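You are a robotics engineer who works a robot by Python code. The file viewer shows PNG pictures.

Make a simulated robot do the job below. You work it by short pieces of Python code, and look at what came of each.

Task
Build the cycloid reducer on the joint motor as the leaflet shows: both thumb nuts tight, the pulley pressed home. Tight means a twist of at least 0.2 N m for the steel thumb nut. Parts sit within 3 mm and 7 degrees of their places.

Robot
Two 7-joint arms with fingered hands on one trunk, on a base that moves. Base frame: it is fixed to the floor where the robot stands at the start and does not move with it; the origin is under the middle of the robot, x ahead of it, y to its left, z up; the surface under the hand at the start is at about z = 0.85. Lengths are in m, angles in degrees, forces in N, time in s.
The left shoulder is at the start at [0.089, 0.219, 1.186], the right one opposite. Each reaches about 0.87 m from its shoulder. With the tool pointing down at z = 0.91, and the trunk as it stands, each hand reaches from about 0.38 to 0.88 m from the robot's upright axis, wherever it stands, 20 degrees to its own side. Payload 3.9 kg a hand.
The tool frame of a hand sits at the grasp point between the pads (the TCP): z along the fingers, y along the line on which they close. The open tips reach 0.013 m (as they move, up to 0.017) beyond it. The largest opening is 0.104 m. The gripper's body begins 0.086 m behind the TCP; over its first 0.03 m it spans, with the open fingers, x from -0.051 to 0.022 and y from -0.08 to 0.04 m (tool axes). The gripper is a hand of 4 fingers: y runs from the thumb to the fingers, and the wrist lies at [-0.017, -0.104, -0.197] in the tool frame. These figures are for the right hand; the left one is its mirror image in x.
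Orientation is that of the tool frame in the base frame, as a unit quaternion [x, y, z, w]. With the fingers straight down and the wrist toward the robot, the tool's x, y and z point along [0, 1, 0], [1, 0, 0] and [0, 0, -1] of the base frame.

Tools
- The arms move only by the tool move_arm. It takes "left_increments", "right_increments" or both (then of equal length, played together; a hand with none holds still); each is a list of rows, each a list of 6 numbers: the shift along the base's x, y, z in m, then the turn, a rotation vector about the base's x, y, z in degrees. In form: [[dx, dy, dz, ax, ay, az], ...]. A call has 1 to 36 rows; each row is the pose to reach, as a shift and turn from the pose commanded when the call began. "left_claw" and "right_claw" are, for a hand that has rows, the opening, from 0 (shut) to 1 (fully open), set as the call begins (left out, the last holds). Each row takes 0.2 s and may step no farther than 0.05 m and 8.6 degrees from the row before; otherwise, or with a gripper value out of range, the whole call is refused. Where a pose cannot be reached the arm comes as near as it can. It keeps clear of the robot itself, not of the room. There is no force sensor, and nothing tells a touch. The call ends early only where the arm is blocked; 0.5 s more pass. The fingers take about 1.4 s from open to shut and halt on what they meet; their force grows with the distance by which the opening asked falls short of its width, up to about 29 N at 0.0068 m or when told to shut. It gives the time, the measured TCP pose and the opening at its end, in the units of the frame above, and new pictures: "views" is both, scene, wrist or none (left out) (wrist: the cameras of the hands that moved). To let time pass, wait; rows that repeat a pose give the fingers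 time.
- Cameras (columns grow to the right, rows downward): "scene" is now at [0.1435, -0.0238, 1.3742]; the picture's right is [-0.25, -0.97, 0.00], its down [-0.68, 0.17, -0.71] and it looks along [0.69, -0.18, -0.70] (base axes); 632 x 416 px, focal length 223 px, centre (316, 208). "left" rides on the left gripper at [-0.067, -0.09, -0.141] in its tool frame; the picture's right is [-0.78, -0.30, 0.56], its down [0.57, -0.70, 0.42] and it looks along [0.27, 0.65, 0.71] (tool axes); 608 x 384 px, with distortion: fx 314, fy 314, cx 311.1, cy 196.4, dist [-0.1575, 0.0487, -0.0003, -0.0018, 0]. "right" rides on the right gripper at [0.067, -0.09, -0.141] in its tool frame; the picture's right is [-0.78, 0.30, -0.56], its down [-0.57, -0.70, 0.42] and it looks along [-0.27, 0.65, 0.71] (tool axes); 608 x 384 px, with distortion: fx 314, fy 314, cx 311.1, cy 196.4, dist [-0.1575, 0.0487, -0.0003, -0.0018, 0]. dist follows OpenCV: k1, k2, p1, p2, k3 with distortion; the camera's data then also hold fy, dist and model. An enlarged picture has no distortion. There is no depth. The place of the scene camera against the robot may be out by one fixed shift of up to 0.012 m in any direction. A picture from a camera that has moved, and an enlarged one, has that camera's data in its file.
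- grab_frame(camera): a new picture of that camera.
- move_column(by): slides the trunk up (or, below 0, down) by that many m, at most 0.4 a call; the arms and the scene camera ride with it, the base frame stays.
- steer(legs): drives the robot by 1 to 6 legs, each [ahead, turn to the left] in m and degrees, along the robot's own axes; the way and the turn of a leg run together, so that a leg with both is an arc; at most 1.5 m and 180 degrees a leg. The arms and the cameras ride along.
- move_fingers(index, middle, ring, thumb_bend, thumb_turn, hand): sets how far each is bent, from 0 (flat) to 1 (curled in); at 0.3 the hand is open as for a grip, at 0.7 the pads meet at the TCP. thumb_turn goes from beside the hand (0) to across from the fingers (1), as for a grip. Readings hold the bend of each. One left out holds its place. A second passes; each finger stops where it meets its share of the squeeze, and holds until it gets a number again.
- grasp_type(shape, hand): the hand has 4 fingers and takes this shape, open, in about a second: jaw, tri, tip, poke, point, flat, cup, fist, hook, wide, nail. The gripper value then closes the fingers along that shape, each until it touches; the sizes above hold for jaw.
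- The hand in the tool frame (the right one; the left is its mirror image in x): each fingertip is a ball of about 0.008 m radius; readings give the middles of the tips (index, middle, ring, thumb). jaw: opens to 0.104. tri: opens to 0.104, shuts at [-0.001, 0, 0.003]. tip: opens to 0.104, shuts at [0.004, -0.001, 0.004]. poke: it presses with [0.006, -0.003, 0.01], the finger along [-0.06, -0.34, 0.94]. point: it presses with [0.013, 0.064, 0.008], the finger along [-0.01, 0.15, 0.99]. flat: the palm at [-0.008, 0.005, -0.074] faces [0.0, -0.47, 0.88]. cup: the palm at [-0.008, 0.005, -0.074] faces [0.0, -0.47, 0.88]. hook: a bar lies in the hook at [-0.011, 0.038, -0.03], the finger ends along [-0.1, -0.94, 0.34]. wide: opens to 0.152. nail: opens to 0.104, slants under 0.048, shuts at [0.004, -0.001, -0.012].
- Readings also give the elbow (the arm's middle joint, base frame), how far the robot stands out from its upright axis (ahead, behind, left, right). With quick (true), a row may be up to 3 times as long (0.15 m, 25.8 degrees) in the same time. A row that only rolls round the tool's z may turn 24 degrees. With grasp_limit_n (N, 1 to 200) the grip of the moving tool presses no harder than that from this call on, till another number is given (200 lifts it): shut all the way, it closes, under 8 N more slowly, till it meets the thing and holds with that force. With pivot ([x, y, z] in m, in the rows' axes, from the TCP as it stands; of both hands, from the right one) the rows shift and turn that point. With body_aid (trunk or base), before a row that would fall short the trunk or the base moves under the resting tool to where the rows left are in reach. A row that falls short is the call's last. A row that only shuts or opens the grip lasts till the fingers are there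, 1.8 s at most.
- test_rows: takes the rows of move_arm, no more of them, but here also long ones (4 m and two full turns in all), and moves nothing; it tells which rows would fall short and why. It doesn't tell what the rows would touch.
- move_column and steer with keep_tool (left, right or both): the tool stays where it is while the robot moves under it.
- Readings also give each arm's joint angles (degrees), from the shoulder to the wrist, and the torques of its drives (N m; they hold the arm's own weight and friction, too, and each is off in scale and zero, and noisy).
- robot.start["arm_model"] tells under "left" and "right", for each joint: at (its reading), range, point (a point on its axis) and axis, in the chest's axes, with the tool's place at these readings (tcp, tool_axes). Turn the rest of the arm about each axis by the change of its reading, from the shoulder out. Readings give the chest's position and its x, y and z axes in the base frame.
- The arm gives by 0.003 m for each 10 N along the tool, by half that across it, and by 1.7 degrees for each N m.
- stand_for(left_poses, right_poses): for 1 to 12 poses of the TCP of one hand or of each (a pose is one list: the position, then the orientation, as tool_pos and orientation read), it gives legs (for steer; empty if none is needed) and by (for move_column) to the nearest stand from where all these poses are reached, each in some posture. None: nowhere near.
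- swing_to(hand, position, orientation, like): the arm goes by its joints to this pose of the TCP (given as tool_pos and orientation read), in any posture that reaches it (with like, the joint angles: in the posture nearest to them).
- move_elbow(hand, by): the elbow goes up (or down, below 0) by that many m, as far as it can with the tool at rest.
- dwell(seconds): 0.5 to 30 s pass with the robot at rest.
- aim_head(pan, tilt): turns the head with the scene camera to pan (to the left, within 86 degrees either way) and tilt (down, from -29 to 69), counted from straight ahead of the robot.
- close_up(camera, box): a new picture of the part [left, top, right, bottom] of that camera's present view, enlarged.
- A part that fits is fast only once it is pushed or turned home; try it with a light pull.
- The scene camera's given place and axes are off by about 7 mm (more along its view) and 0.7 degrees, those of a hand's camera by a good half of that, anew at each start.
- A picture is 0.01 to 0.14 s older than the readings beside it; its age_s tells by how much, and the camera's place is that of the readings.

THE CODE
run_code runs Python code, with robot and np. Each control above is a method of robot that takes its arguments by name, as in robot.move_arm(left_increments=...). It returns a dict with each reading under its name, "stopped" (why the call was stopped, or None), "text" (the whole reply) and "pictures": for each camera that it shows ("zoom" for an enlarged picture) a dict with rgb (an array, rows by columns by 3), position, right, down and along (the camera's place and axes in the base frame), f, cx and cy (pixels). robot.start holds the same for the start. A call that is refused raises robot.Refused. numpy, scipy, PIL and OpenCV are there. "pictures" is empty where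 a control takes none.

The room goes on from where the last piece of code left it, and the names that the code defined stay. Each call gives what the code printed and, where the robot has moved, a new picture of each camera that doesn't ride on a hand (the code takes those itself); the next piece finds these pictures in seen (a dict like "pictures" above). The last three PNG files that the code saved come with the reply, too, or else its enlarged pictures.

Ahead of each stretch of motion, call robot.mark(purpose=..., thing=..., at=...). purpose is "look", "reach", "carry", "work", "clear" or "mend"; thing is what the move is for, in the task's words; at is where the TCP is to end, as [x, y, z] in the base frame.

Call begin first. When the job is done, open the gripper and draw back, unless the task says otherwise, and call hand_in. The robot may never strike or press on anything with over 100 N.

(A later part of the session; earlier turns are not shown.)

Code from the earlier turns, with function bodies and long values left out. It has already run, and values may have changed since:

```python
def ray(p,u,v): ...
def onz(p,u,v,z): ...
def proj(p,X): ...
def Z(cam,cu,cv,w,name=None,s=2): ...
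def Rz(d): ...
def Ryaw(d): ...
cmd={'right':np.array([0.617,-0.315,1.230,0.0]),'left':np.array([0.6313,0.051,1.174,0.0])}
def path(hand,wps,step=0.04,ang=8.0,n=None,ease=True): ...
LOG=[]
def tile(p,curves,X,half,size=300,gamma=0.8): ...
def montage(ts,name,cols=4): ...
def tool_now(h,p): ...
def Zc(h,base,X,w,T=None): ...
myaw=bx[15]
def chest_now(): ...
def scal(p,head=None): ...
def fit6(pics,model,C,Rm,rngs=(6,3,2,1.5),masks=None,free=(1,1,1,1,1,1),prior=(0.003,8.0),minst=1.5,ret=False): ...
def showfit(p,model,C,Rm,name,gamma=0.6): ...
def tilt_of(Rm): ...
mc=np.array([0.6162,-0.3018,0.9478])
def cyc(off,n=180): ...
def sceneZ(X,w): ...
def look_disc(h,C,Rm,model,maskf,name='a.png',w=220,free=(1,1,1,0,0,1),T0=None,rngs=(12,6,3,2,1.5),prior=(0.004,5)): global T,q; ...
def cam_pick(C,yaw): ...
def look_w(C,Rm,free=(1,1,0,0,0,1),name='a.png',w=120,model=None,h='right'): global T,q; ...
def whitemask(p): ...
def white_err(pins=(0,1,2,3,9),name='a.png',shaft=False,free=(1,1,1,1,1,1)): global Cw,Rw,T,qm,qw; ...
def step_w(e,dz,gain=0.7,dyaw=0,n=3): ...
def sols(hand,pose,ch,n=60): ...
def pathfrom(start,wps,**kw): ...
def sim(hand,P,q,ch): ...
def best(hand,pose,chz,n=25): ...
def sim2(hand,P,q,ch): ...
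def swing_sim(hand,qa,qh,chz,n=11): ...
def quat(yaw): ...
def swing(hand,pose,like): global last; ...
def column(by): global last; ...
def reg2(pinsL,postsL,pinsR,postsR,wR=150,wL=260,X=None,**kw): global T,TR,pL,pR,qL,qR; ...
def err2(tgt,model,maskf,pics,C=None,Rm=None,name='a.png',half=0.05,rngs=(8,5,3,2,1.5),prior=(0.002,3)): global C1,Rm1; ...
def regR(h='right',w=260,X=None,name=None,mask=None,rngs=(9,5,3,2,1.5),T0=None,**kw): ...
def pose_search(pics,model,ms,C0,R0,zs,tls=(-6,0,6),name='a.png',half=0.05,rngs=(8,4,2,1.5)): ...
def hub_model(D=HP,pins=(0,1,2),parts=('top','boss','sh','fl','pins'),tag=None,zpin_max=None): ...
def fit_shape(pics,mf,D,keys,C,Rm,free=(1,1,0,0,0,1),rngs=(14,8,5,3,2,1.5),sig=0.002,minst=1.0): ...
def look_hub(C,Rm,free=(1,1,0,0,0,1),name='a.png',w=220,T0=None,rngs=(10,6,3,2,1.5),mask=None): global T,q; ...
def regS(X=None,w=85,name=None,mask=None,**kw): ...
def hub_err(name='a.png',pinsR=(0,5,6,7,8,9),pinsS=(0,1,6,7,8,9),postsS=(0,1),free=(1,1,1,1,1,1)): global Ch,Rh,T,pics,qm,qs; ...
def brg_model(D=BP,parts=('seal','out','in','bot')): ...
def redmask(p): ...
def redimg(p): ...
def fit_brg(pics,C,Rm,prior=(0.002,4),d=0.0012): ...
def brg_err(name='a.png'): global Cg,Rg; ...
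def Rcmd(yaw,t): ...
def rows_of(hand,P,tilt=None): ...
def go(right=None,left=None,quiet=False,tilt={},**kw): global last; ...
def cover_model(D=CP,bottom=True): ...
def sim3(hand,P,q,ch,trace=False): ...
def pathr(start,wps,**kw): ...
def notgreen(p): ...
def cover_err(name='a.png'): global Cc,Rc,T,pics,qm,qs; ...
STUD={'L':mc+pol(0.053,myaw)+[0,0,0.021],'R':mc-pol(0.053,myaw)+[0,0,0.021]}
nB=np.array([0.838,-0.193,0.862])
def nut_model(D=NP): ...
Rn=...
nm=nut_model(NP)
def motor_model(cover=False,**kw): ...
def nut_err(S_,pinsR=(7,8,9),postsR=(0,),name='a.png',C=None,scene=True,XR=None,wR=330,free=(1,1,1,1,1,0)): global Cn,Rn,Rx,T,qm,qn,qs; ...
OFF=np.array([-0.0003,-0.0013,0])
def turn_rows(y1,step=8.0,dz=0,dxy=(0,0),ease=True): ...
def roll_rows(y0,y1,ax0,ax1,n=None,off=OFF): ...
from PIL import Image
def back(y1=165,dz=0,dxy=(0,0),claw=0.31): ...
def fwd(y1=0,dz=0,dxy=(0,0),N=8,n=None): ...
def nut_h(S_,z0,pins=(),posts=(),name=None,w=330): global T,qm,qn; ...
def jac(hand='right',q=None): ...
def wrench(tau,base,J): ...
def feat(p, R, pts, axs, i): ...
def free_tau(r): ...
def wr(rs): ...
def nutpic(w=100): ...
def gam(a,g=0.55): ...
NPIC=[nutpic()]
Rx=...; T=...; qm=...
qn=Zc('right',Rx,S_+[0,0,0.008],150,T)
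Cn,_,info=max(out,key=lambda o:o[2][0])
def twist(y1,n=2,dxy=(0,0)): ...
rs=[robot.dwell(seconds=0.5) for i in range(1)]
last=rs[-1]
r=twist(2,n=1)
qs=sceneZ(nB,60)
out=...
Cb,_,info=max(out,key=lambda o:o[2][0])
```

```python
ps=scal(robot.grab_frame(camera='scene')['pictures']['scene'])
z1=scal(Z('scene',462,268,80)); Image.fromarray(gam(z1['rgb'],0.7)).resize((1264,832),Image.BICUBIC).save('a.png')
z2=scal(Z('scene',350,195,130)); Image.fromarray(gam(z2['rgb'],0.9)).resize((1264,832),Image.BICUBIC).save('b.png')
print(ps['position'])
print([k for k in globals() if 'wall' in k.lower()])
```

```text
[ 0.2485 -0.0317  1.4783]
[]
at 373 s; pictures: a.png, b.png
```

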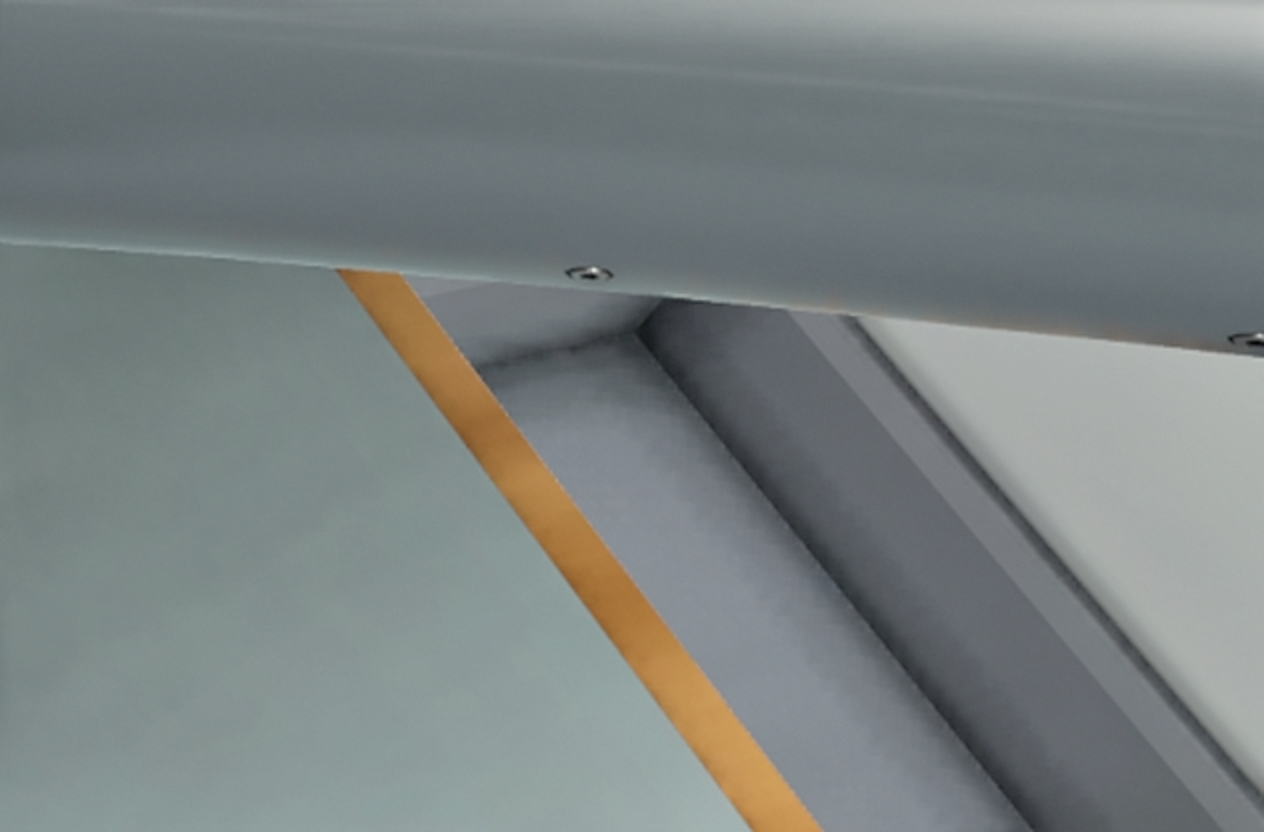

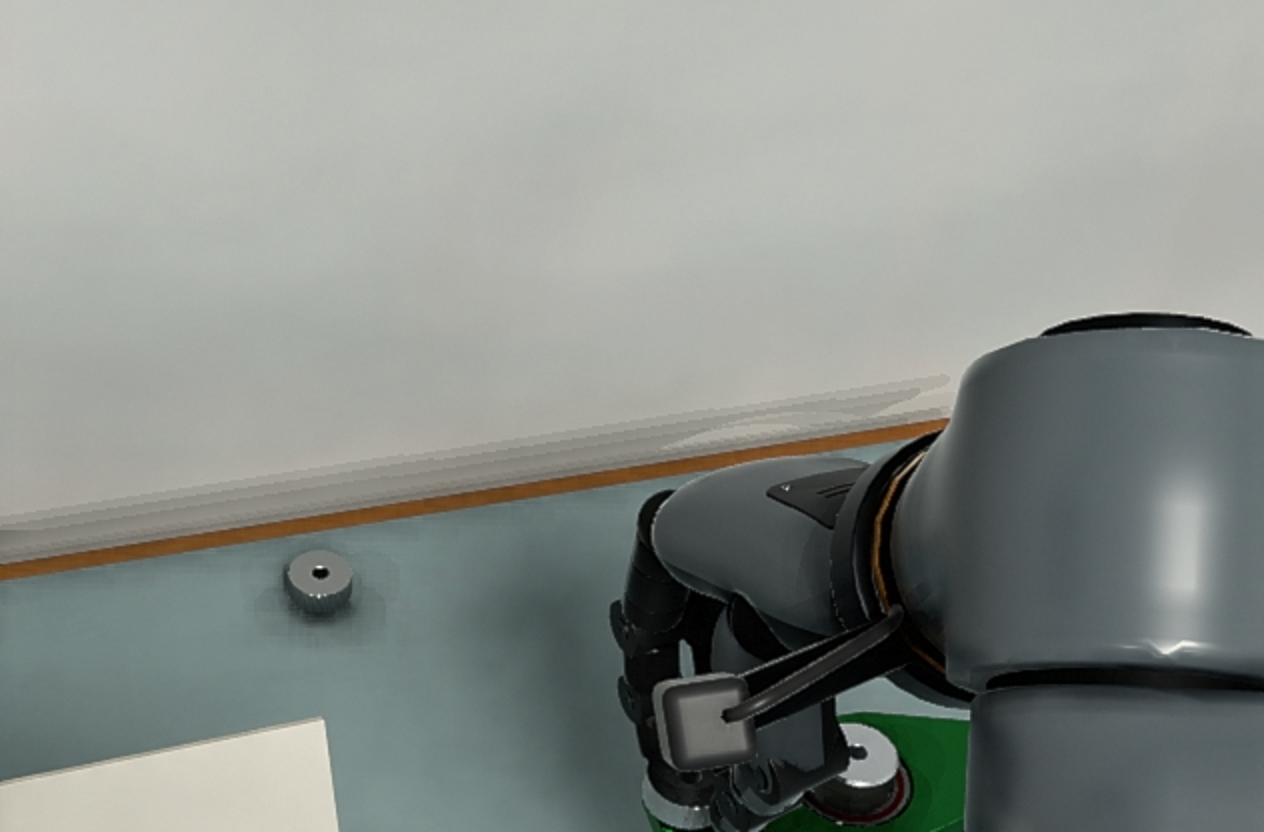

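```python
for uv in [(482,370),(560,350),(637,333),(1030,830)]:
    print('floor',onz(z1,uv[0]/2,uv[1]/2,0.0))
for uv in [(0,565),(400,505),(800,441),(940,420)]:
    print('table back edge',onz(z2,uv[0]/2,uv[1]/2,0.85))
for uv in [(790,312),(850,316)]:
    o,d=ray(z1,uv[0]/2,uv[1]/2); print(o,d)
# skirting on the side wall: height and thickness
yf=onz(z1,1030/2,830/2,0)[1]; o,d=ray(z1,1215/2,830/2); P1=o+d*(yf-o[1])/d[1]; print('skirting top front',P1)
o,d=ray(z1,1264/2,810/2); P2=o+d*(P1[2]-o[2])/d[2]; print('skirting top back',P2)
```

```text
floor [ 0.8612 -1.2602  0.    ]
floor [ 0.8615 -1.304   0.    ]
floor [ 0.8605 -1.3466  0.    ]
floor [ 0.6095 -1.3402  0.    ]
table back edge [ 0.8831 -0.0695  0.85  ]
table back edge [ 0.8783 -0.2384  0.85  ]
table back edge [ 0.8757 -0.419   0.85  ]
table back edge [ 0.8739 -0.4847  0.85  ]
[ 0.2485 -0.0317  1.4783] [ 0.2848 -0.658  -0.6971]
[ 0.2485 -0.0317  1.4783] [ 0.2786 -0.6658 -0.6921]
skirting top front [ 0.5708 -1.3402  0.0832]
skirting top back [ 0.5728 -1.3667  0.0832]
at 373 s; pictures: none, as the robot has not moved
```

```python
pl=robot.grab_frame(camera='left')['pictures']['left']; Tl=tool_now('left',pl)
zl=Zc('left',pl,np.array([0.895,0.25,0.85]),120,Tl); Image.fromarray(zl['rgb']).resize((1216,768),Image.BICUBIC).save('a.png')
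zs=sceneZ(np.array([0.895,0.25,0.85]),60); Image.fromarray(zs['rgb']).resize((1264,832),Image.BICUBIC).save('b.png')
from scipy.ndimage import map_coordinates
def prof(p,xw,ys,zs_):
    g=p['rgb'].astype(float).mean(2); out=[]
    for z in zs_:
        uv=proj(p,np.c_[xw+0.022*(ys+0.19),ys,np.full(len(ys),z)]); out.append(map_coordinates(g,[uv[:,1],uv[:,0]],order=1).mean())
    return np.array(out)
ys=np.linspace(0.22,0.28,30); zz=np.arange(0.80,0.90,0.002)
for nme,p in (('left',zl),('scene',zs)): print(nme,p['position'],np.round(prof(p,0.91,ys,zz)).astype(int))
q0=np.array(last['right_joint angles'],float); ch=chest_now()
for yw in (-30,-15,0,15,30):
    P=path('right',[cmd['right']+[0,0,0.03,0],[0.70,-0.225,1.0,(2+yw)/2],[0.80,-0.197,0.93,yw],[0.835,-0.192,0.89,yw],[0.835,-0.192,0.863,yw]])
    print(yw,sim3('right',P,q0,ch))
```

```text
left [0.5112 0.3969 1.5823] [ 60  62  64  68  78  95 119 138 157 163 177 187 190 192 192 192 192 192 192 192 192 192 192 192 192 191 191 192 192 192 192 192 192 192 192 192 192 192 192 192 192 192 191 191 191 191 190 190 190
 190]
scene [ 0.2485 -0.0317  1.4783] [122 121 120 117 112 110  72  78  79  82  82 102 114 116 124 140 156 174 173 173 173 172 172 172 172 172 172 172 171 171 171 172 172 172 172 172 172 172 172 172 172 172 172 172 172 172 172 173 173
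 173]
-30 (array([ 54.6337,  28.6793, -68.573 ,  58.0541,  27.9017, -62.3082,  85.5563]), {'fore': 0.066, 'wrist': 0.066, 'upper': 0.224, 'hand': 0.125, 'cam': 0.061, 'low': 1.135, 'motor': 0.102, 'elb_motor': 0.143, 'up_motor': 0.23, 'elb_leaf': 0.147}, 11, 57)
-15 (array([ 52.6322,  33.055 , -67.5004,  62.5396,  29.8754, -53.4193,  71.8148]), {'fore': 0.078, 'wrist': 0.078, 'upper': 0.247, 'hand': 0.136, 'cam': 0.064, 'low': 1.136, 'motor': 0.091, 'elb_motor': 0.143, 'up_motor': 0.237, 'elb_leaf': 0.172}, 11, 53)
0 (array([ 51.9004,  36.106 , -66.6881,  64.2425,  36.7109, -44.641 ,  54.3971]), {'fore': 0.095, 'wrist': 0.095, 'upper': 0.263, 'hand': 0.147, 'cam': 0.066, 'low': 1.14, 'motor': 0.087, 'elb_motor': 0.147, 'up_motor': 0.245, 'elb_leaf': 0.19}, 11, 45)
15 (array([ 53.0226,  37.9256, -66.7479,  63.4181,  50.6192, -37.671 ,  31.491 ]), {'fore': 0.114, 'wrist': 0.114, 'upper': 0.27, 'hand': 0.149, 'cam': 0.07, 'low': 1.149, 'motor': 0.094, 'elb_motor': 0.155, 'up_motor': 0.252, 'elb_leaf': 0.201}, 11, 38)
30 (array([ 55.6474,  37.6328, -66.0661,  58.857 ,  71.7694, -35.6649,   0.9239]), {'fore': 0.13, 'wrist': 0.13, 'upper': 0.265, 'hand': 0.149, 'cam': 0.076, 'low': 1.161, 'motor': 0.114, 'elb_motor': 0.164, 'up_motor': 0.254, 'elb_leaf': 0.202}, 11, 36)
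at 373 s; pictures: a.png, b.png
```

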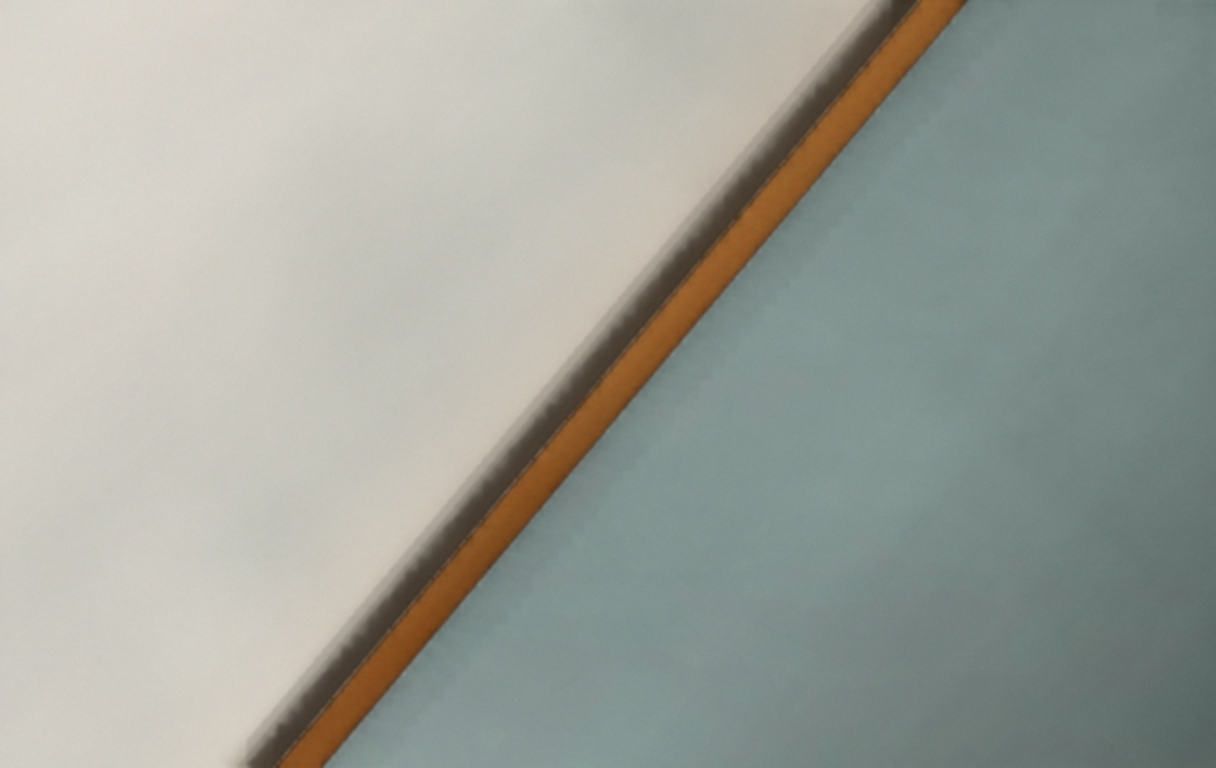

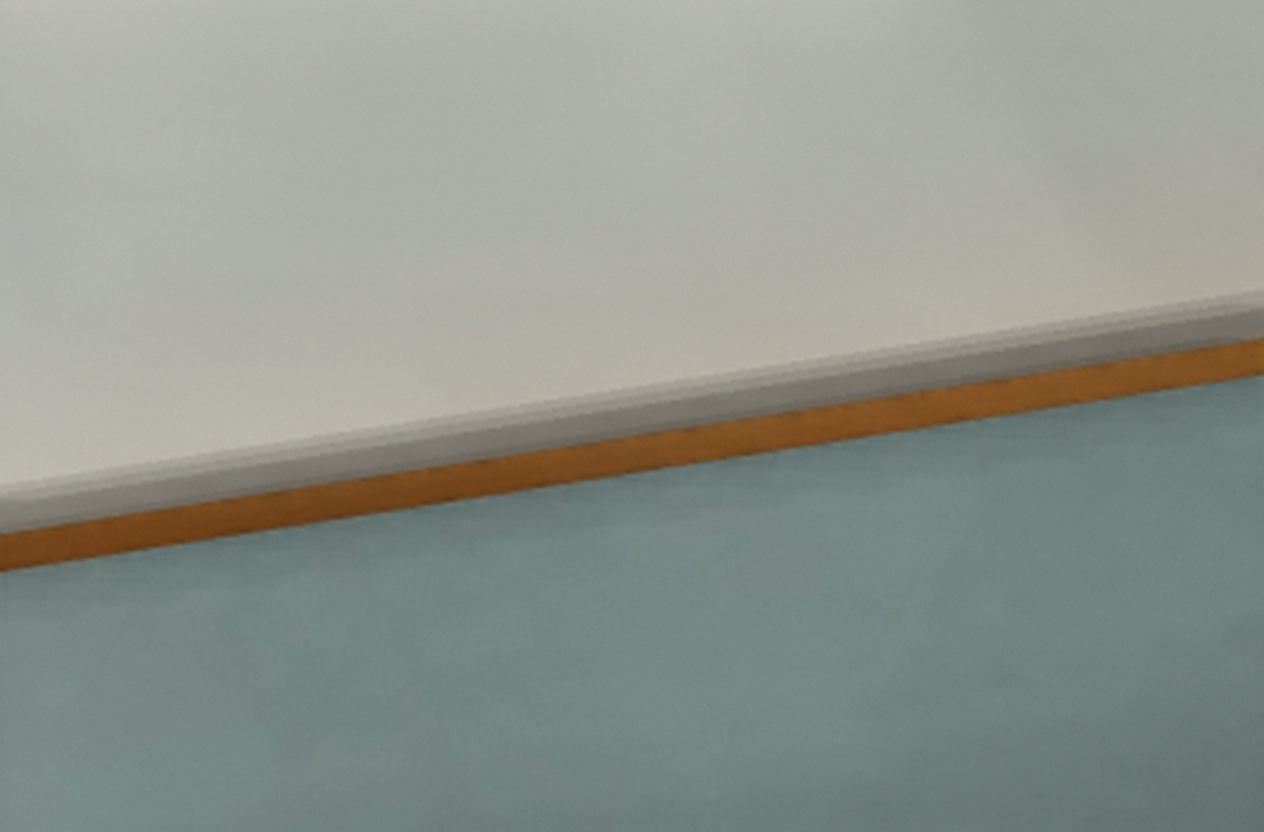

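```python
c=cmd['right'].copy()
robot.mark(purpose='reach',thing='second thumb nut',at=[0.835,-0.192,0.864])
P1=pathr(c,[c+[0,0,0.028,1],[0.70,-0.228,1.0,8],[0.80,-0.198,0.93,14],[0.8335,-0.193,0.89,15]],step=0.035)
P=np.vstack([c+[0,0,0.0003,0],c+[0,0,0.0006,0],P1]); print(np.round(P,3))
print(sim3('right',P,np.array(last['right_joint angles'],float),chest_now()))
r=go(right=P,right_claw=0.36); print(*wr(r))
C1,R1=look_w(np.array([0.835,-0.192,0.864]),np.eye(3),free=(1,1,0,0,0,0),name='a.png',w=150,model=nm)
s2=sceneZ(np.array([0.84,-0.2,0.91]),100); Image.fromarray(gam(s2['rgb'],0.8)).resize((1264,832),Image.BICUBIC).save('b.png')
Image.fromarray(gam(robot.grab_frame(camera='right')['pictures']['right']['rgb'],0.8)).resize((1216,768),Image.BICUBIC).save('c.png')
```

```text
[[ 0.621 -0.251  0.98   2.   ]
 [ 0.621 -0.251  0.98   2.   ]
 [ 0.621 -0.251  0.998  2.453]
 [ 0.644 -0.244  1.006  4.95 ]
 [ 0.676 -0.235  1.003  6.676]
 [ 0.708 -0.226  0.998  8.487]
 [ 0.737 -0.216  0.984 10.396]
 [ 0.763 -0.208  0.965 12.074]
 [ 0.787 -0.201  0.942 13.438]
 [ 0.811 -0.196  0.919 14.38 ]
 [ 0.827 -0.194  0.899 14.852]
 [ 0.834 -0.193  0.89  15.   ]]
(array([ 53.7762,  41.1715, -65.7492,  68.5876,  51.0392, -40.76  ,  32.5671]), {'fore': 0.114, 'wrist': 0.114, 'upper': 0.285, 'hand': 0.148, 'cam': 0.071, 'low': 1.16, 'motor': 0.115, 'elb_motor': 0.171, 'up_motor': 0.264, 'elb_leaf': 0.211}, 11, 41)
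right t 376.8 cmd [ 0.8335 -0.193   0.89   15.    ] err mm [-1.1  2.9 -0.8] rot [-0.2   0.3  -0.14] grip 0.0389 tau [16.08, 6.95, 7.74, 2.81, -0.88, 0.7, 0.08]
[ 0.06 -0.36 -0.34  0.03 -0.02 -0.03] [-0.68  0.61  0.07  0.03  0.01 -0.03  0.03]
tool [ 0.8315 -0.1901  0.8886] part [ 0.8344 -0.1922  0.864 ] (array([0., 0.]), 0.0) (107, 143) in tool [-0.0027  0.0025  0.0246]
at 377 s; pictures: scene, a.png, b.png, c.png
```

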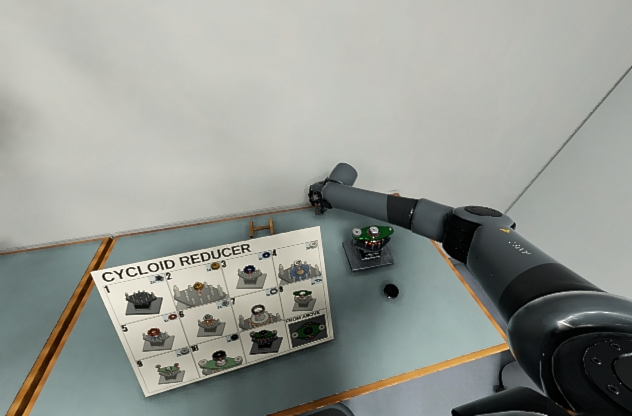

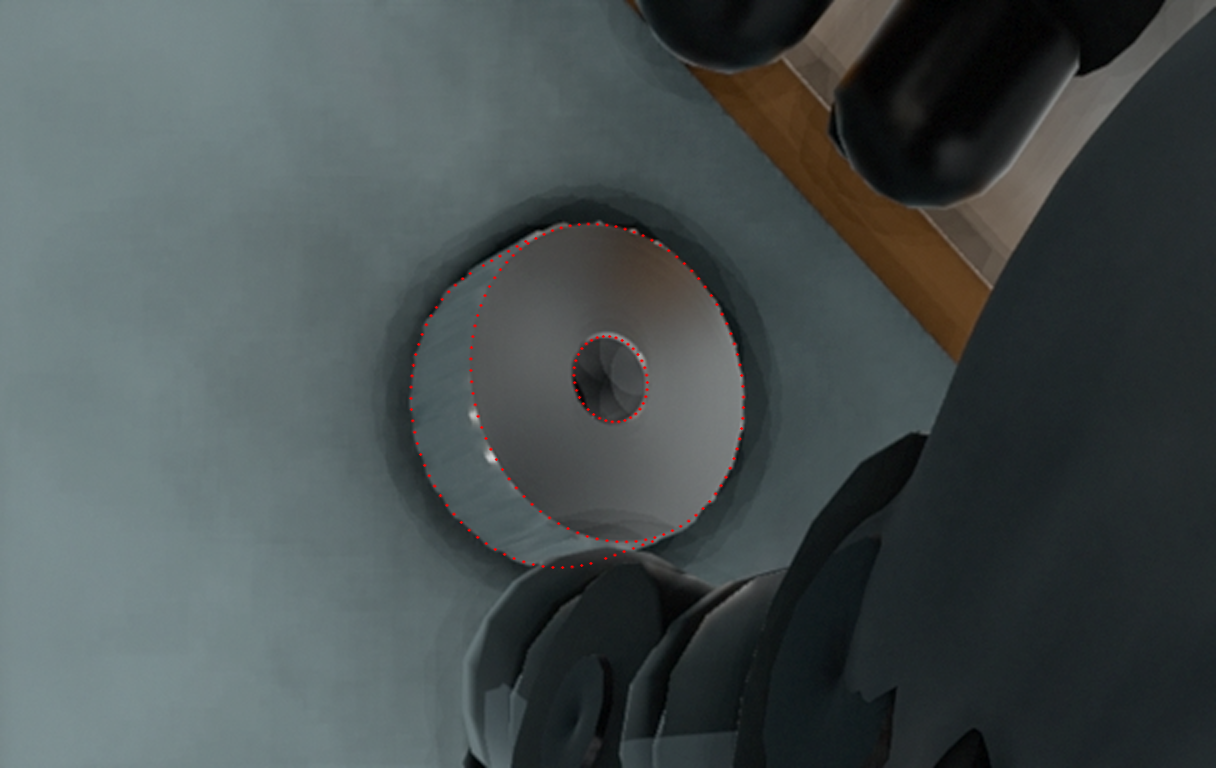

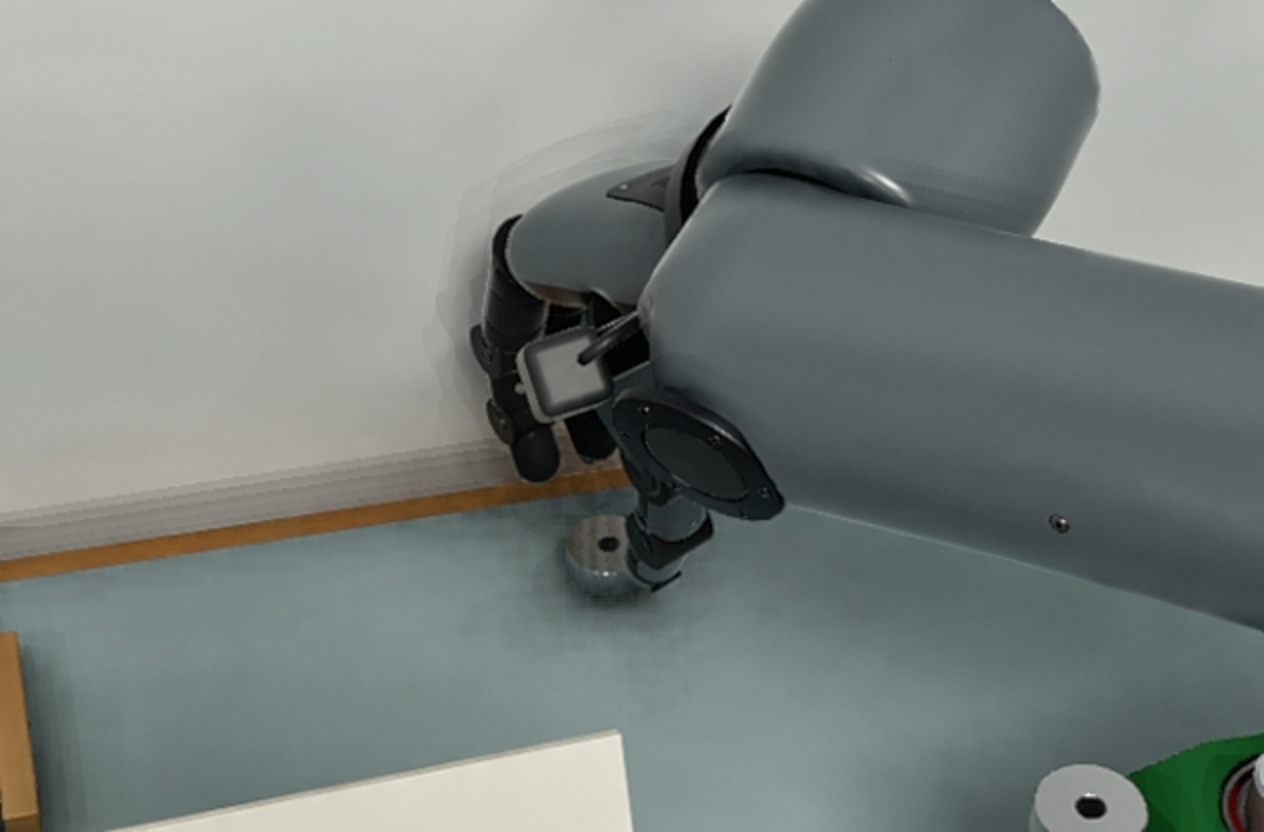

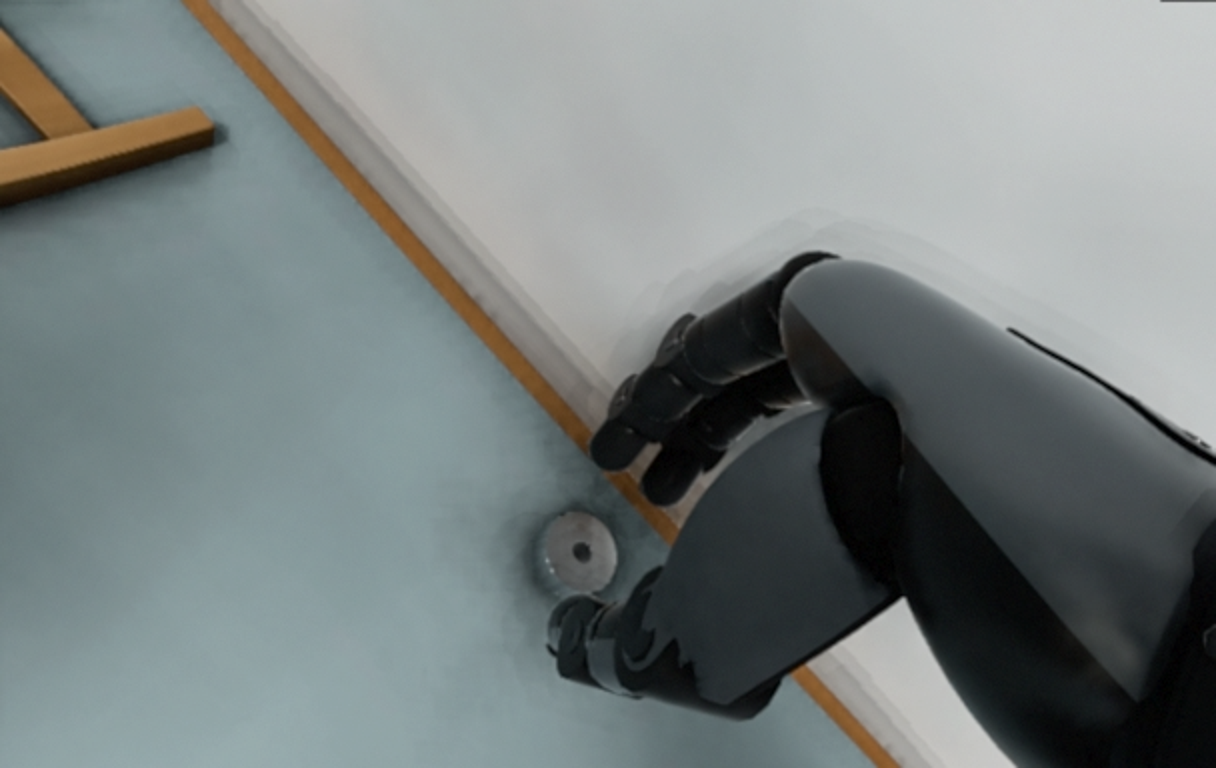

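```python
c=cmd['right'].copy()
P=np.array([[0.8353,-0.1937,0.880,15],[0.8358,-0.194,0.869,15],[0.8358,-0.194,0.8632,15]])
r=go(right=P); print(*wr(r))
C1,R1=look_w(C1,np.eye(3),free=(1,1,0,0,0,0),name='a.png',w=150,model=nm)
```

```text
right t 377.7 cmd [ 0.8358 -0.194   0.8632 15.    ] err mm [-0.3  2.2 -1.1] rot [-0.11  0.23 -0.14] grip 0.0387 tau [15.59, 6.4, 6.81, 2.63, -0.74, 0.51, 0.0]
[-0.77 -0.41 -0.87  0.03 -0.01  0.04] [-1.18  0.24 -0.31 -0.07  0.12 -0.19 -0.05]
tool [ 0.8345 -0.1912  0.862 ] part [ 0.8334 -0.1929  0.864 ] (array([0., 0.]), 0.0) (100, 125) in tool [-0.0014 -0.0015 -0.0019]
at 378 s; pictures: scene, a.png
```

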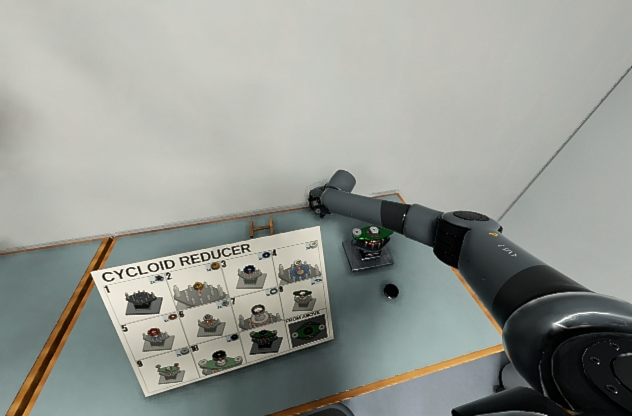

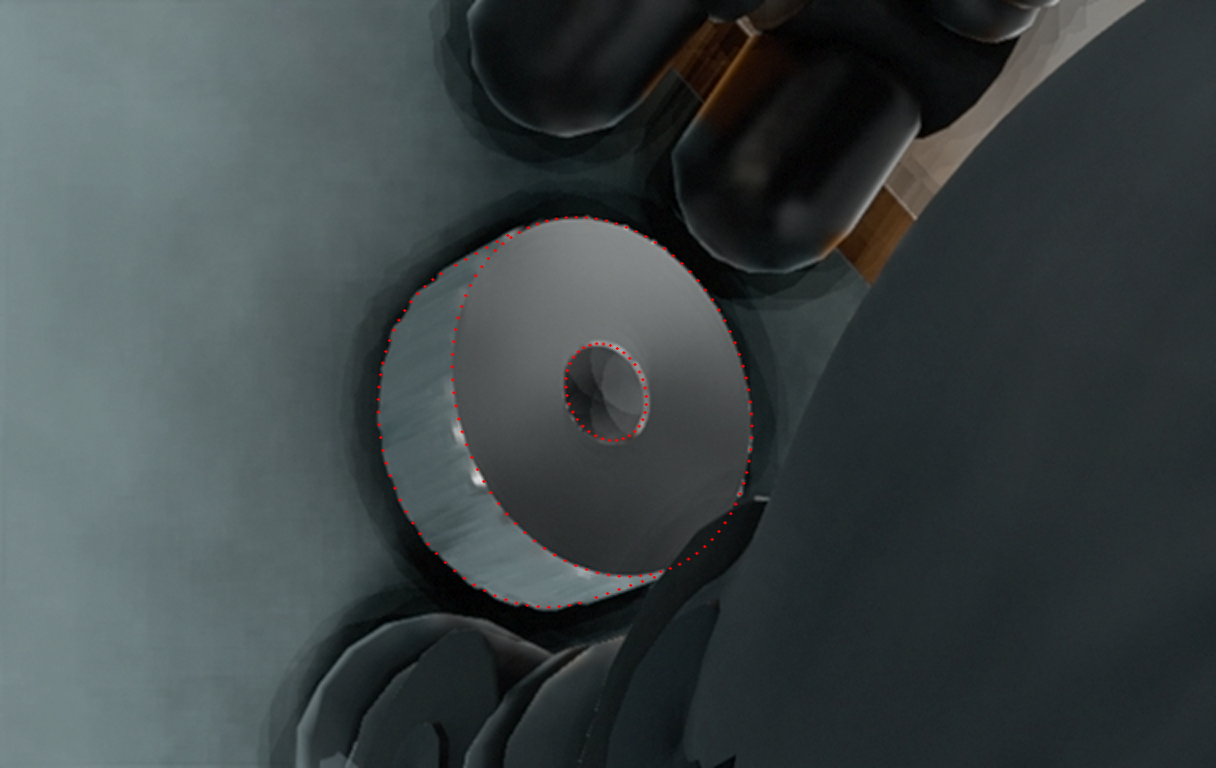

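```python
r=go(right=[cmd['right'].copy()],right_claw=0,grasp_limit_n=3); print(r['right_fingertips'],r['right_bend'],*wr(r))
C2,R2=look_w(C1,np.eye(3),free=(1,1,1,1,1,0),name='a.png',w=150,model=nm)
SR=STUD['R']
q0=np.array(last['right_joint angles'],float); ch=chest_now(); c=cmd['right'].copy()
Pc=pathr(c,[c+[-0.001,0,0.02,0],[0.80,-0.215,0.95,24],[0.70,-0.30,1.005,40],[0.635,-0.346,1.005,48],[SR[0]+0.0018,SR[1]-0.0003,0.9895,50]],step=0.03,ang=6)
print(np.round(Pc,3)); o=sim3('right',Pc,q0,ch); print(o)
for y1 in (-50,175):
    P=roll_rows(50,y1,SR+[0,0,0.01],SR+[0,0,0.01],n=12); sim3('right',P,o[0],ch,trace=True)
```

```text
right t 379.4 cmd [ 0.8358 -0.194   0.8632 15.    ] err mm [-1.5  2.5 -1.2] rot [-0.09  0.07 -0.21] grip 0.0178 tau [15.23, 6.36, 6.35, 2.56, -0.69, 0.32, 0.03]
[[0.0081, 0.0146, 0.0035], [-0.0109, 0.0155, 0.0042], [-0.0302, -0.0075, -0.0574], [-0.0001, -0.0212, 0.0031]] [0.65, 0.65, 0.98, 0.6, 1.0] [-1.56 -0.61 -1.15 -0.   -0.01 -0.03] [-1.57  0.18 -0.78 -0.2   0.16 -0.4  -0.02]
tool [ 0.8345 -0.1921  0.8627] part [ 0.8329 -0.194   0.8642] (array([ 0.3, -0.2]), -0.0) (88, 103) in tool [-0.0015 -0.002  -0.0015]
[[ 0.835 -0.194  0.878 15.   ]
 [ 0.829 -0.197  0.905 16.343]
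 [ 0.817 -0.204  0.929 19.835]
 [ 0.801 -0.215  0.949 23.84 ]
 [ 0.783 -0.228  0.966 27.305]
 [ 0.765 -0.244  0.98  30.403]
 [ 0.746 -0.26   0.992 33.348]
 [ 0.726 -0.278  1.    36.263]
 [ 0.705 -0.296  1.005 39.237]
 [ 0.684 -0.313  1.005 42.21 ]
 [ 0.661 -0.329  1.005 44.996]
 [ 0.638 -0.344  1.005 47.69 ]
 [ 0.622 -0.353  0.996 49.382]
 [ 0.615 -0.355  0.99  50.   ]]
(array([ 33.2513,  97.5933, -49.1006, 113.1573, 114.3735, -38.2738, -36.8331]), {'fore': 0.149, 'wrist': 0.16, 'upper': 0.278, 'hand': 0.218, 'cam': 0.149, 'low': 1.156, 'motor': 0.106, 'elb_motor': 0.164, 'up_motor': 0.258, 'elb_leaf': 0.206}, 31, 38)
[ 0.614 -0.354  0.979 41.667] [ 33.  99. -52. 117. 104. -31. -21.] {'fore': 0.275, 'wrist': 0.275, 'upper': 0.419, 'hand': 0.259, 'cam': 0.25, 'low': 1.323, 'motor': 0.234, 'elb_motor': 0.432, 'up_motor': 0.501, 'elb_leaf': 0.459} [ 0.24 -0.51  1.32]
[ 0.614 -0.354  0.979 33.333] [ 32. 101. -55. 121.  89. -27.  -2.] {'fore': 0.267, 'wrist': 0.267, 'upper': 0.419, 'hand': 0.26, 'cam': 0.234, 'low': 1.328, 'motor': 0.229, 'elb_motor': 0.437, 'up_motor': 0.503, 'elb_leaf': 0.461} [ 0.23 -0.51  1.33]
[ 0.615 -0.354  0.979 25.   ] [ 30. 102. -56. 123.  72. -25.  20.] {'fore': 0.263, 'wrist': 0.263, 'upper': 0.419, 'hand': 0.26, 'cam': 0.218, 'low': 1.329, 'motor': 0.223, 'elb_motor': 0.439, 'up_motor': 0.505, 'elb_leaf': 0.462} [ 0.23 -0.51  1.33]
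[ 0.615 -0.354  0.979 16.667] [ 27. 102. -55. 125.  57. -26.  40.] {'fore': 0.261, 'wrist': 0.261, 'upper': 0.42, 'hand': 0.26, 'cam': 0.202, 'low': 1.326, 'motor': 0.218, 'elb_motor': 0.439, 'up_motor': 0.505, 'elb_leaf': 0.463} [ 0.22 -0.51  1.33]
[ 0.615 -0.354  0.979  8.333] [ 24. 101. -54. 126.  46. -31.  56.] {'fore': 0.256, 'wrist': 0.256, 'upper': 0.42, 'hand': 0.256, 'cam': 0.187, 'low': 1.321, 'motor': 0.214, 'elb_motor': 0.436, 'up_motor': 0.505, 'elb_leaf': 0.461} [ 0.22 -0.51  1.32]
[ 0.615 -0.355  0.979  0.   ] [ 23. 100. -53. 127.  39. -37.  68.] {'fore': 0.248, 'wrist': 0.248, 'upper': 0.421, 'hand': 0.25, 'cam': 0.172, 'low': 1.314, 'motor': 0.211, 'elb_motor': 0.432, 'up_motor': 0.504, 'elb_leaf': 0.457} [ 0.22 -0.51  1.32]
[ 0.615 -0.355  0.979 -8.333] [ 23.  98. -52. 128.  36. -44.  78.] {'fore': 0.237, 'wrist': 0.237, 'upper': 0.421, 'hand': 0.242, 'cam': 0.159, 'low': 1.305, 'motor': 0.208, 'elb_motor': 0.424, 'up_motor': 0.501, 'elb_leaf': 0.45} [ 0.23 -0.51  1.31]
[  0.615  -0.355   0.979 -16.667] [ 23.  96. -51. 129.  34. -52.  85.] {'fore': 0.223, 'wrist': 0.223, 'upper': 0.421, 'hand': 0.231, 'cam': 0.147, 'low': 1.293, 'motor': 0.205, 'elb_motor': 0.414, 'up_motor': 0.497, 'elb_leaf': 0.442} [ 0.23 -0.51  1.3 ]
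[  0.615  -0.355   0.979 -25.   ] [ 24.  93. -51. 129.  33. -60.  92.] {'fore': 0.208, 'wrist': 0.208, 'upper': 0.42, 'hand': 0.219, 'cam': 0.139, 'low': 1.279, 'motor': 0.202, 'elb_motor': 0.402, 'up_motor': 0.491, 'elb_leaf': 0.431} [ 0.24 -0.51  1.29]
[  0.615  -0.355   0.979 -33.333] [ 25.  89. -51. 129.  33. -69.  98.] {'fore': 0.193, 'wrist': 0.193, 'upper': 0.42, 'hand': 0.206, 'cam': 0.134, 'low': 1.264, 'motor': 0.199, 'elb_motor': 0.387, 'up_motor': 0.483, 'elb_leaf': 0.418} [ 0.25 -0.51  1.27]
[  0.615  -0.356   0.979 -41.667] [ 26.  86. -51. 128.  34. -77. 104.] {'fore': 0.177, 'wrist': 0.177, 'upper': 0.42, 'hand': 0.192, 'cam': 0.133, 'low': 1.249, 'motor': 0.197, 'elb_motor': 0.372, 'up_motor': 0.472, 'elb_leaf': 0.405} [ 0.26 -0.51  1.26]
[  0.615  -0.356   0.979 -50.   ] [ 28.  82. -51. 127.  35. -84. 109.] {'fore': 0.162, 'wrist': 0.162, 'upper': 0.419, 'hand': 0.18, 'cam': 0.136, 'low': 1.235, 'motor': 0.196, 'elb_motor': 0.356, 'up_motor': 0.458, 'elb_leaf': 0.39} [ 0.27 -0.5   1.24]
[ 0.614 -0.354  0.979 60.417] [ 33.  93. -48. 108. 120. -46. -51.] {'fore': 0.296, 'wrist': 0.296, 'upper': 0.418, 'hand': 0.257, 'cam': 0.284, 'low': 1.302, 'motor': 0.239, 'elb_motor': 0.413, 'up_motor': 0.489, 'elb_leaf': 0.45} [ 0.25 -0.51  1.3 ]
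[ 0.614 -0.354  0.979 70.833] [ 35.  90. -46. 103. 123. -55. -63.] {'fore': 0.305, 'wrist': 0.305, 'upper': 0.418, 'hand': 0.256, 'cam': 0.3, 'low': 1.288, 'motor': 0.241, 'elb_motor': 0.399, 'up_motor': 0.479, 'elb_leaf': 0.442} [ 0.27 -0.51  1.29]
[ 0.613 -0.354  0.979 81.25 ] [ 37.  86. -46.  98. 124. -64. -72.] {'fore': 0.311, 'wrist': 0.311, 'upper': 0.418, 'hand': 0.254, 'cam': 0.315, 'low': 1.275, 'motor': 0.242, 'elb_motor': 0.383, 'up_motor': 0.467, 'elb_leaf': 0.432} [ 0.28 -0.5   1.28]
[ 0.613 -0.354  0.979 91.667] [ 39.  82. -46.  94. 123. -72. -80.] {'fore': 0.314, 'wrist': 0.314, 'upper': 0.415, 'hand': 0.253, 'cam': 0.328, 'low': 1.262, 'motor': 0.243, 'elb_motor': 0.367, 'up_motor': 0.452, 'elb_leaf': 0.42} [ 0.29 -0.5   1.26]
[  0.613  -0.354   0.979 102.083] [ 42.  78. -46.  90. 122. -80. -88.] {'fore': 0.314, 'wrist': 0.314, 'upper': 0.411, 'hand': 0.251, 'cam': 0.338, 'low': 1.252, 'motor': 0.244, 'elb_motor': 0.35, 'up_motor': 0.434, 'elb_leaf': 0.406} [ 0.31 -0.49  1.25]
[  0.613  -0.354   0.979 112.5  ] [ 44.  75. -47.  86. 120. -88. -96.] {'fore': 0.311, 'wrist': 0.311, 'upper': 0.406, 'hand': 0.249, 'cam': 0.346, 'low': 1.244, 'motor': 0.245, 'elb_motor': 0.335, 'up_motor': 0.416, 'elb_leaf': 0.392} [ 0.33 -0.48  1.25]
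[  0.612  -0.354   0.979 122.917] [  47.   71.  -48.   84.  118.  -94. -103.] {'fore': 0.305, 'wrist': 0.306, 'upper': 0.399, 'hand': 0.247, 'cam': 0.352, 'low': 1.238, 'motor': 0.244, 'elb_motor': 0.32, 'up_motor': 0.4, 'elb_leaf': 0.378} [ 0.34 -0.47  1.24]
[  0.612  -0.354   0.979 133.333] [  49.   69.  -50.   82.  116. -100. -111.] {'fore': 0.296, 'wrist': 0.297, 'upper': 0.392, 'hand': 0.246, 'cam': 0.355, 'low': 1.234, 'motor': 0.242, 'elb_motor': 0.308, 'up_motor': 0.386, 'elb_leaf': 0.364} [ 0.35 -0.46  1.24]
[  0.612  -0.354   0.979 143.75 ] [  51.   66.  -51.   81.  113. -105. -118.] {'fore': 0.285, 'wrist': 0.286, 'upper': 0.384, 'hand': 0.245, 'cam': 0.355, 'low': 1.231, 'motor': 0.239, 'elb_motor': 0.298, 'up_motor': 0.375, 'elb_leaf': 0.35} [ 0.36 -0.46  1.24]
[  0.612  -0.355   0.979 154.167] [  53.   64.  -53.   80.  110. -109. -126.] {'fore': 0.271, 'wrist': 0.273, 'upper': 0.378, 'hand': 0.243, 'cam': 0.353, 'low': 1.229, 'motor': 0.236, 'elb_motor': 0.289, 'up_motor': 0.366, 'elb_leaf': 0.338} [ 0.37 -0.45  1.23]
[  0.612  -0.355   0.979 164.583] [  54.   63.  -54.   81.  106. -113. -134.] {'fore': 0.256, 'wrist': 0.257, 'upper': 0.373, 'hand': 0.242, 'cam': 0.349, 'low': 1.228, 'motor': 0.232, 'elb_motor': 0.283, 'up_motor': 0.36, 'elb_leaf': 0.326} [ 0.38 -0.44  1.23]
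[  0.612  -0.355   0.979 175.   ] [  55.   62.  -56.   83.  102. -115. -141.] {'fore': 0.239, 'wrist': 0.24, 'upper': 0.37, 'hand': 0.242, 'cam': 0.342, 'low': 1.229, 'motor': 0.227, 'elb_motor': 0.279, 'up_motor': 0.357, 'elb_leaf': 0.317} [ 0.38 -0.44  1.23]
at 379 s; pictures: scene, a.png
```

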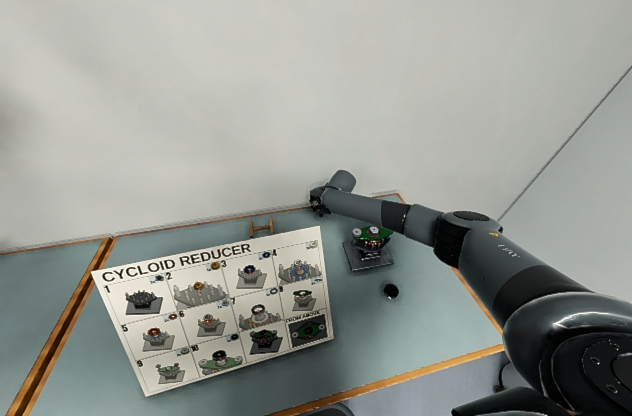

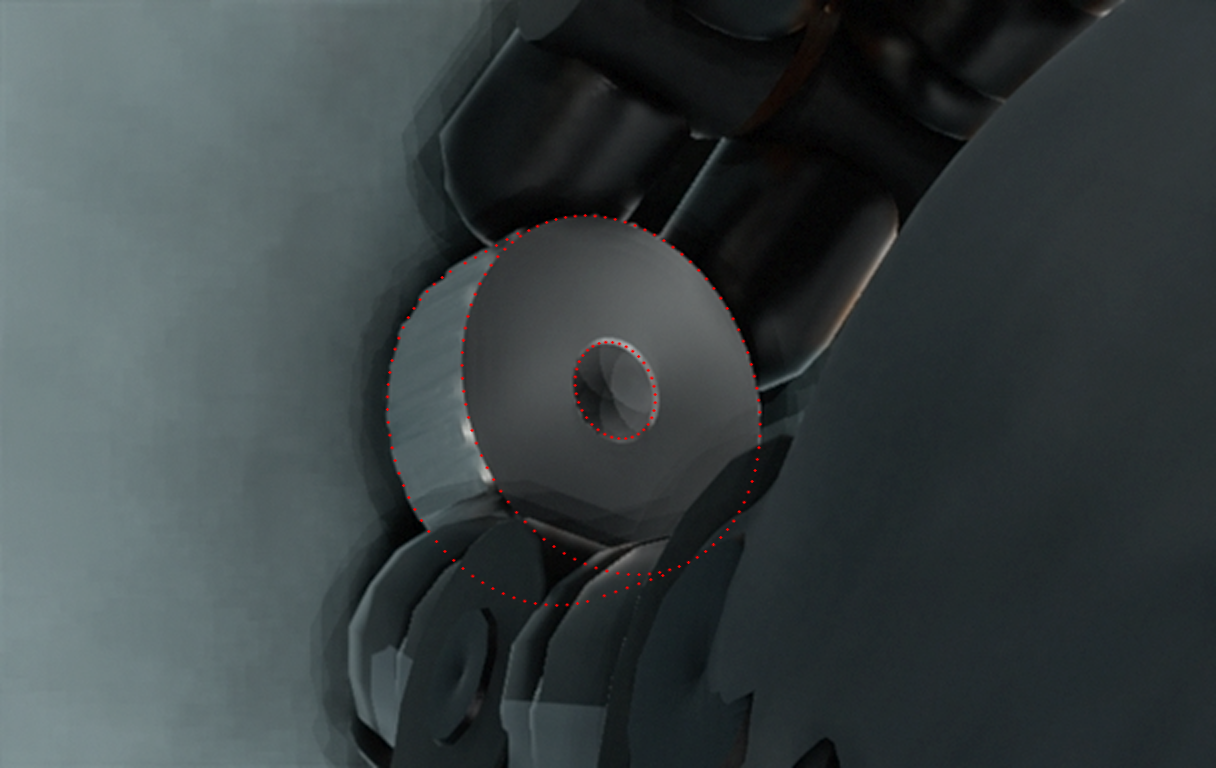

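```python
HELD=(T[1].T@(C2-T[0]),T[1].T@R2)
c=cmd['right'].copy(); S_=STUD['R']
tgt=np.r_[S_[:2]-(Ryaw(50)@np.array([-0.001,-0.0016,0]))[:2]+[0.001,-0.0018],0.9895,50]
robot.mark(purpose='carry',thing='second thumb nut',at=[float(tgt[0]),float(tgt[1]),0.982])
s=c+[0,0,0.016,0]
Pc=np.vstack([c+[0,0,0.006,0],s,pathr(s,[s+[-0.004,-0.001,0.018,1],[0.80,-0.215,0.95,24],[0.70,-0.30,1.005,40],[0.635,-0.346,1.005,48],tgt],step=0.03,ang=6)])
print(np.round(Pc,3)); r=go(right=Pc); print(r['right_fingertips'],*wr(r))
def nut_err2(S_,pinsR,postsR=(1,),name='a.png',C=None,free=(1,1,1,1,1,0),pinsS=(6,7,8,9),wS=80,cover=False):
    global T,qm,qs,qn,Cn,Rn,Rx
    T,qm,Rx=regR('right',pins=pinsR,posts=list(postsR),studs=False,shaft=False,boss=True,cover=cover,w=380,X=0.45*S_+0.55*mc+[0,0,0.008])
    C=T[0]+T[1]@HELD[0] if C is None else C; qn=Zc('right',Rx,C,150,T)
    qs=regS(pins=pinsS,posts=(0,1),studs=False,shaft=False,boss=True,cover=cover,w=wS,X=0.25*S_+0.75*mc+[0,0,0.015])
    out=[fit6([qn,qs],nm,C+[0,0,z],np.eye(3),rngs=(8,5,3,2,1.5),free=free,prior=(0.002,3),minst=1.0) for z in (-0.0015,0,0.0015)]
    Cn,Rn,info=max(out,key=lambda o:o[2][0])
    print('nut top - stud top',np.round((Cn-S_)*1e3,2),'collar bottom',np.round((Cn+Rn@[0,0,-0.014]-S_)*1e3,2),tilt_of(Rn)[0],info,'in tool',T[1].T@(Cn-T[0]))
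    mm=motor_model(shaft=False,boss=True,cover=cover,studs=True,pins=(5,6,7,8,9))
    montage([tile(p,[Cn+nm(Rn.T@(p['position']-Cn))[0]@Rn.T,(mc+mm(Rz(-myaw)@(p['position']-mc))[0]@Rz(myaw).T,1)],0.55*S_+0.45*mc+[0,0,0.008],0.06,800,0.6) for p in [qm,qs]],name,2)
    return Cn+Rn@[0,0,-0.014]-S_
e=nut_err2(S_,pinsR=(6,7,8,9),cover=True)
```

```text
[[ 0.836 -0.194  0.869 15.   ]
 [ 0.836 -0.194  0.879 15.   ]
 [ 0.833 -0.195  0.895 15.816]
 [ 0.822 -0.2    0.921 18.718]
 [ 0.806 -0.211  0.943 22.558]
 [ 0.788 -0.224  0.961 26.327]
 [ 0.77  -0.24   0.976 29.628]
 [ 0.75  -0.257  0.989 32.711]
 [ 0.73  -0.275  0.999 35.733]
 [ 0.709 -0.293  1.004 38.805]
 [ 0.686 -0.311  1.005 41.907]
 [ 0.663 -0.328  1.005 44.814]
 [ 0.639 -0.344  1.005 47.608]
 [ 0.621 -0.352  0.997 49.366]
 [ 0.615 -0.355  0.99  50.   ]]
right t 382.9 cmd [ 0.6147 -0.3549  0.9895 50.    ] err mm [-3.   0.8 -2.4] rot [0.29 0.14 0.12] grip 0.0158 tau [9.36, 10.81, 8.73, -0.29, -0.32, 0.53, 0.09]
[[0.0081, 0.0146, 0.0035], [-0.0112, 0.0139, 0.0041], [-0.0303, -0.0067, -0.0588], [-0.0001, -0.0212, 0.0031]] [-0.53  0.12  1.43 -0.01  0.02  0.01] [ 0.63 -0.08  0.41  0.02  0.04 -0.04  0.03]
reg right (281, 325) tool [ 0.6125 -0.3547  0.9855] vs read [ 0.7 -0.5 -1.9] vs cmd [-2.2  0.2 -4. ] rot [-0.04  0.06  0.12]
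reg scene (315, 369) [ 3.6  5.4 -7.4]
nut top - stud top [-1.05 -2.52 17.03] collar bottom [-1.2  -2.24  3.03] [ 0.6 -1.1] (219, 264) in tool [-0.0017 -0.0022 -0.0003]
at 383 s; pictures: scene, a.png
```

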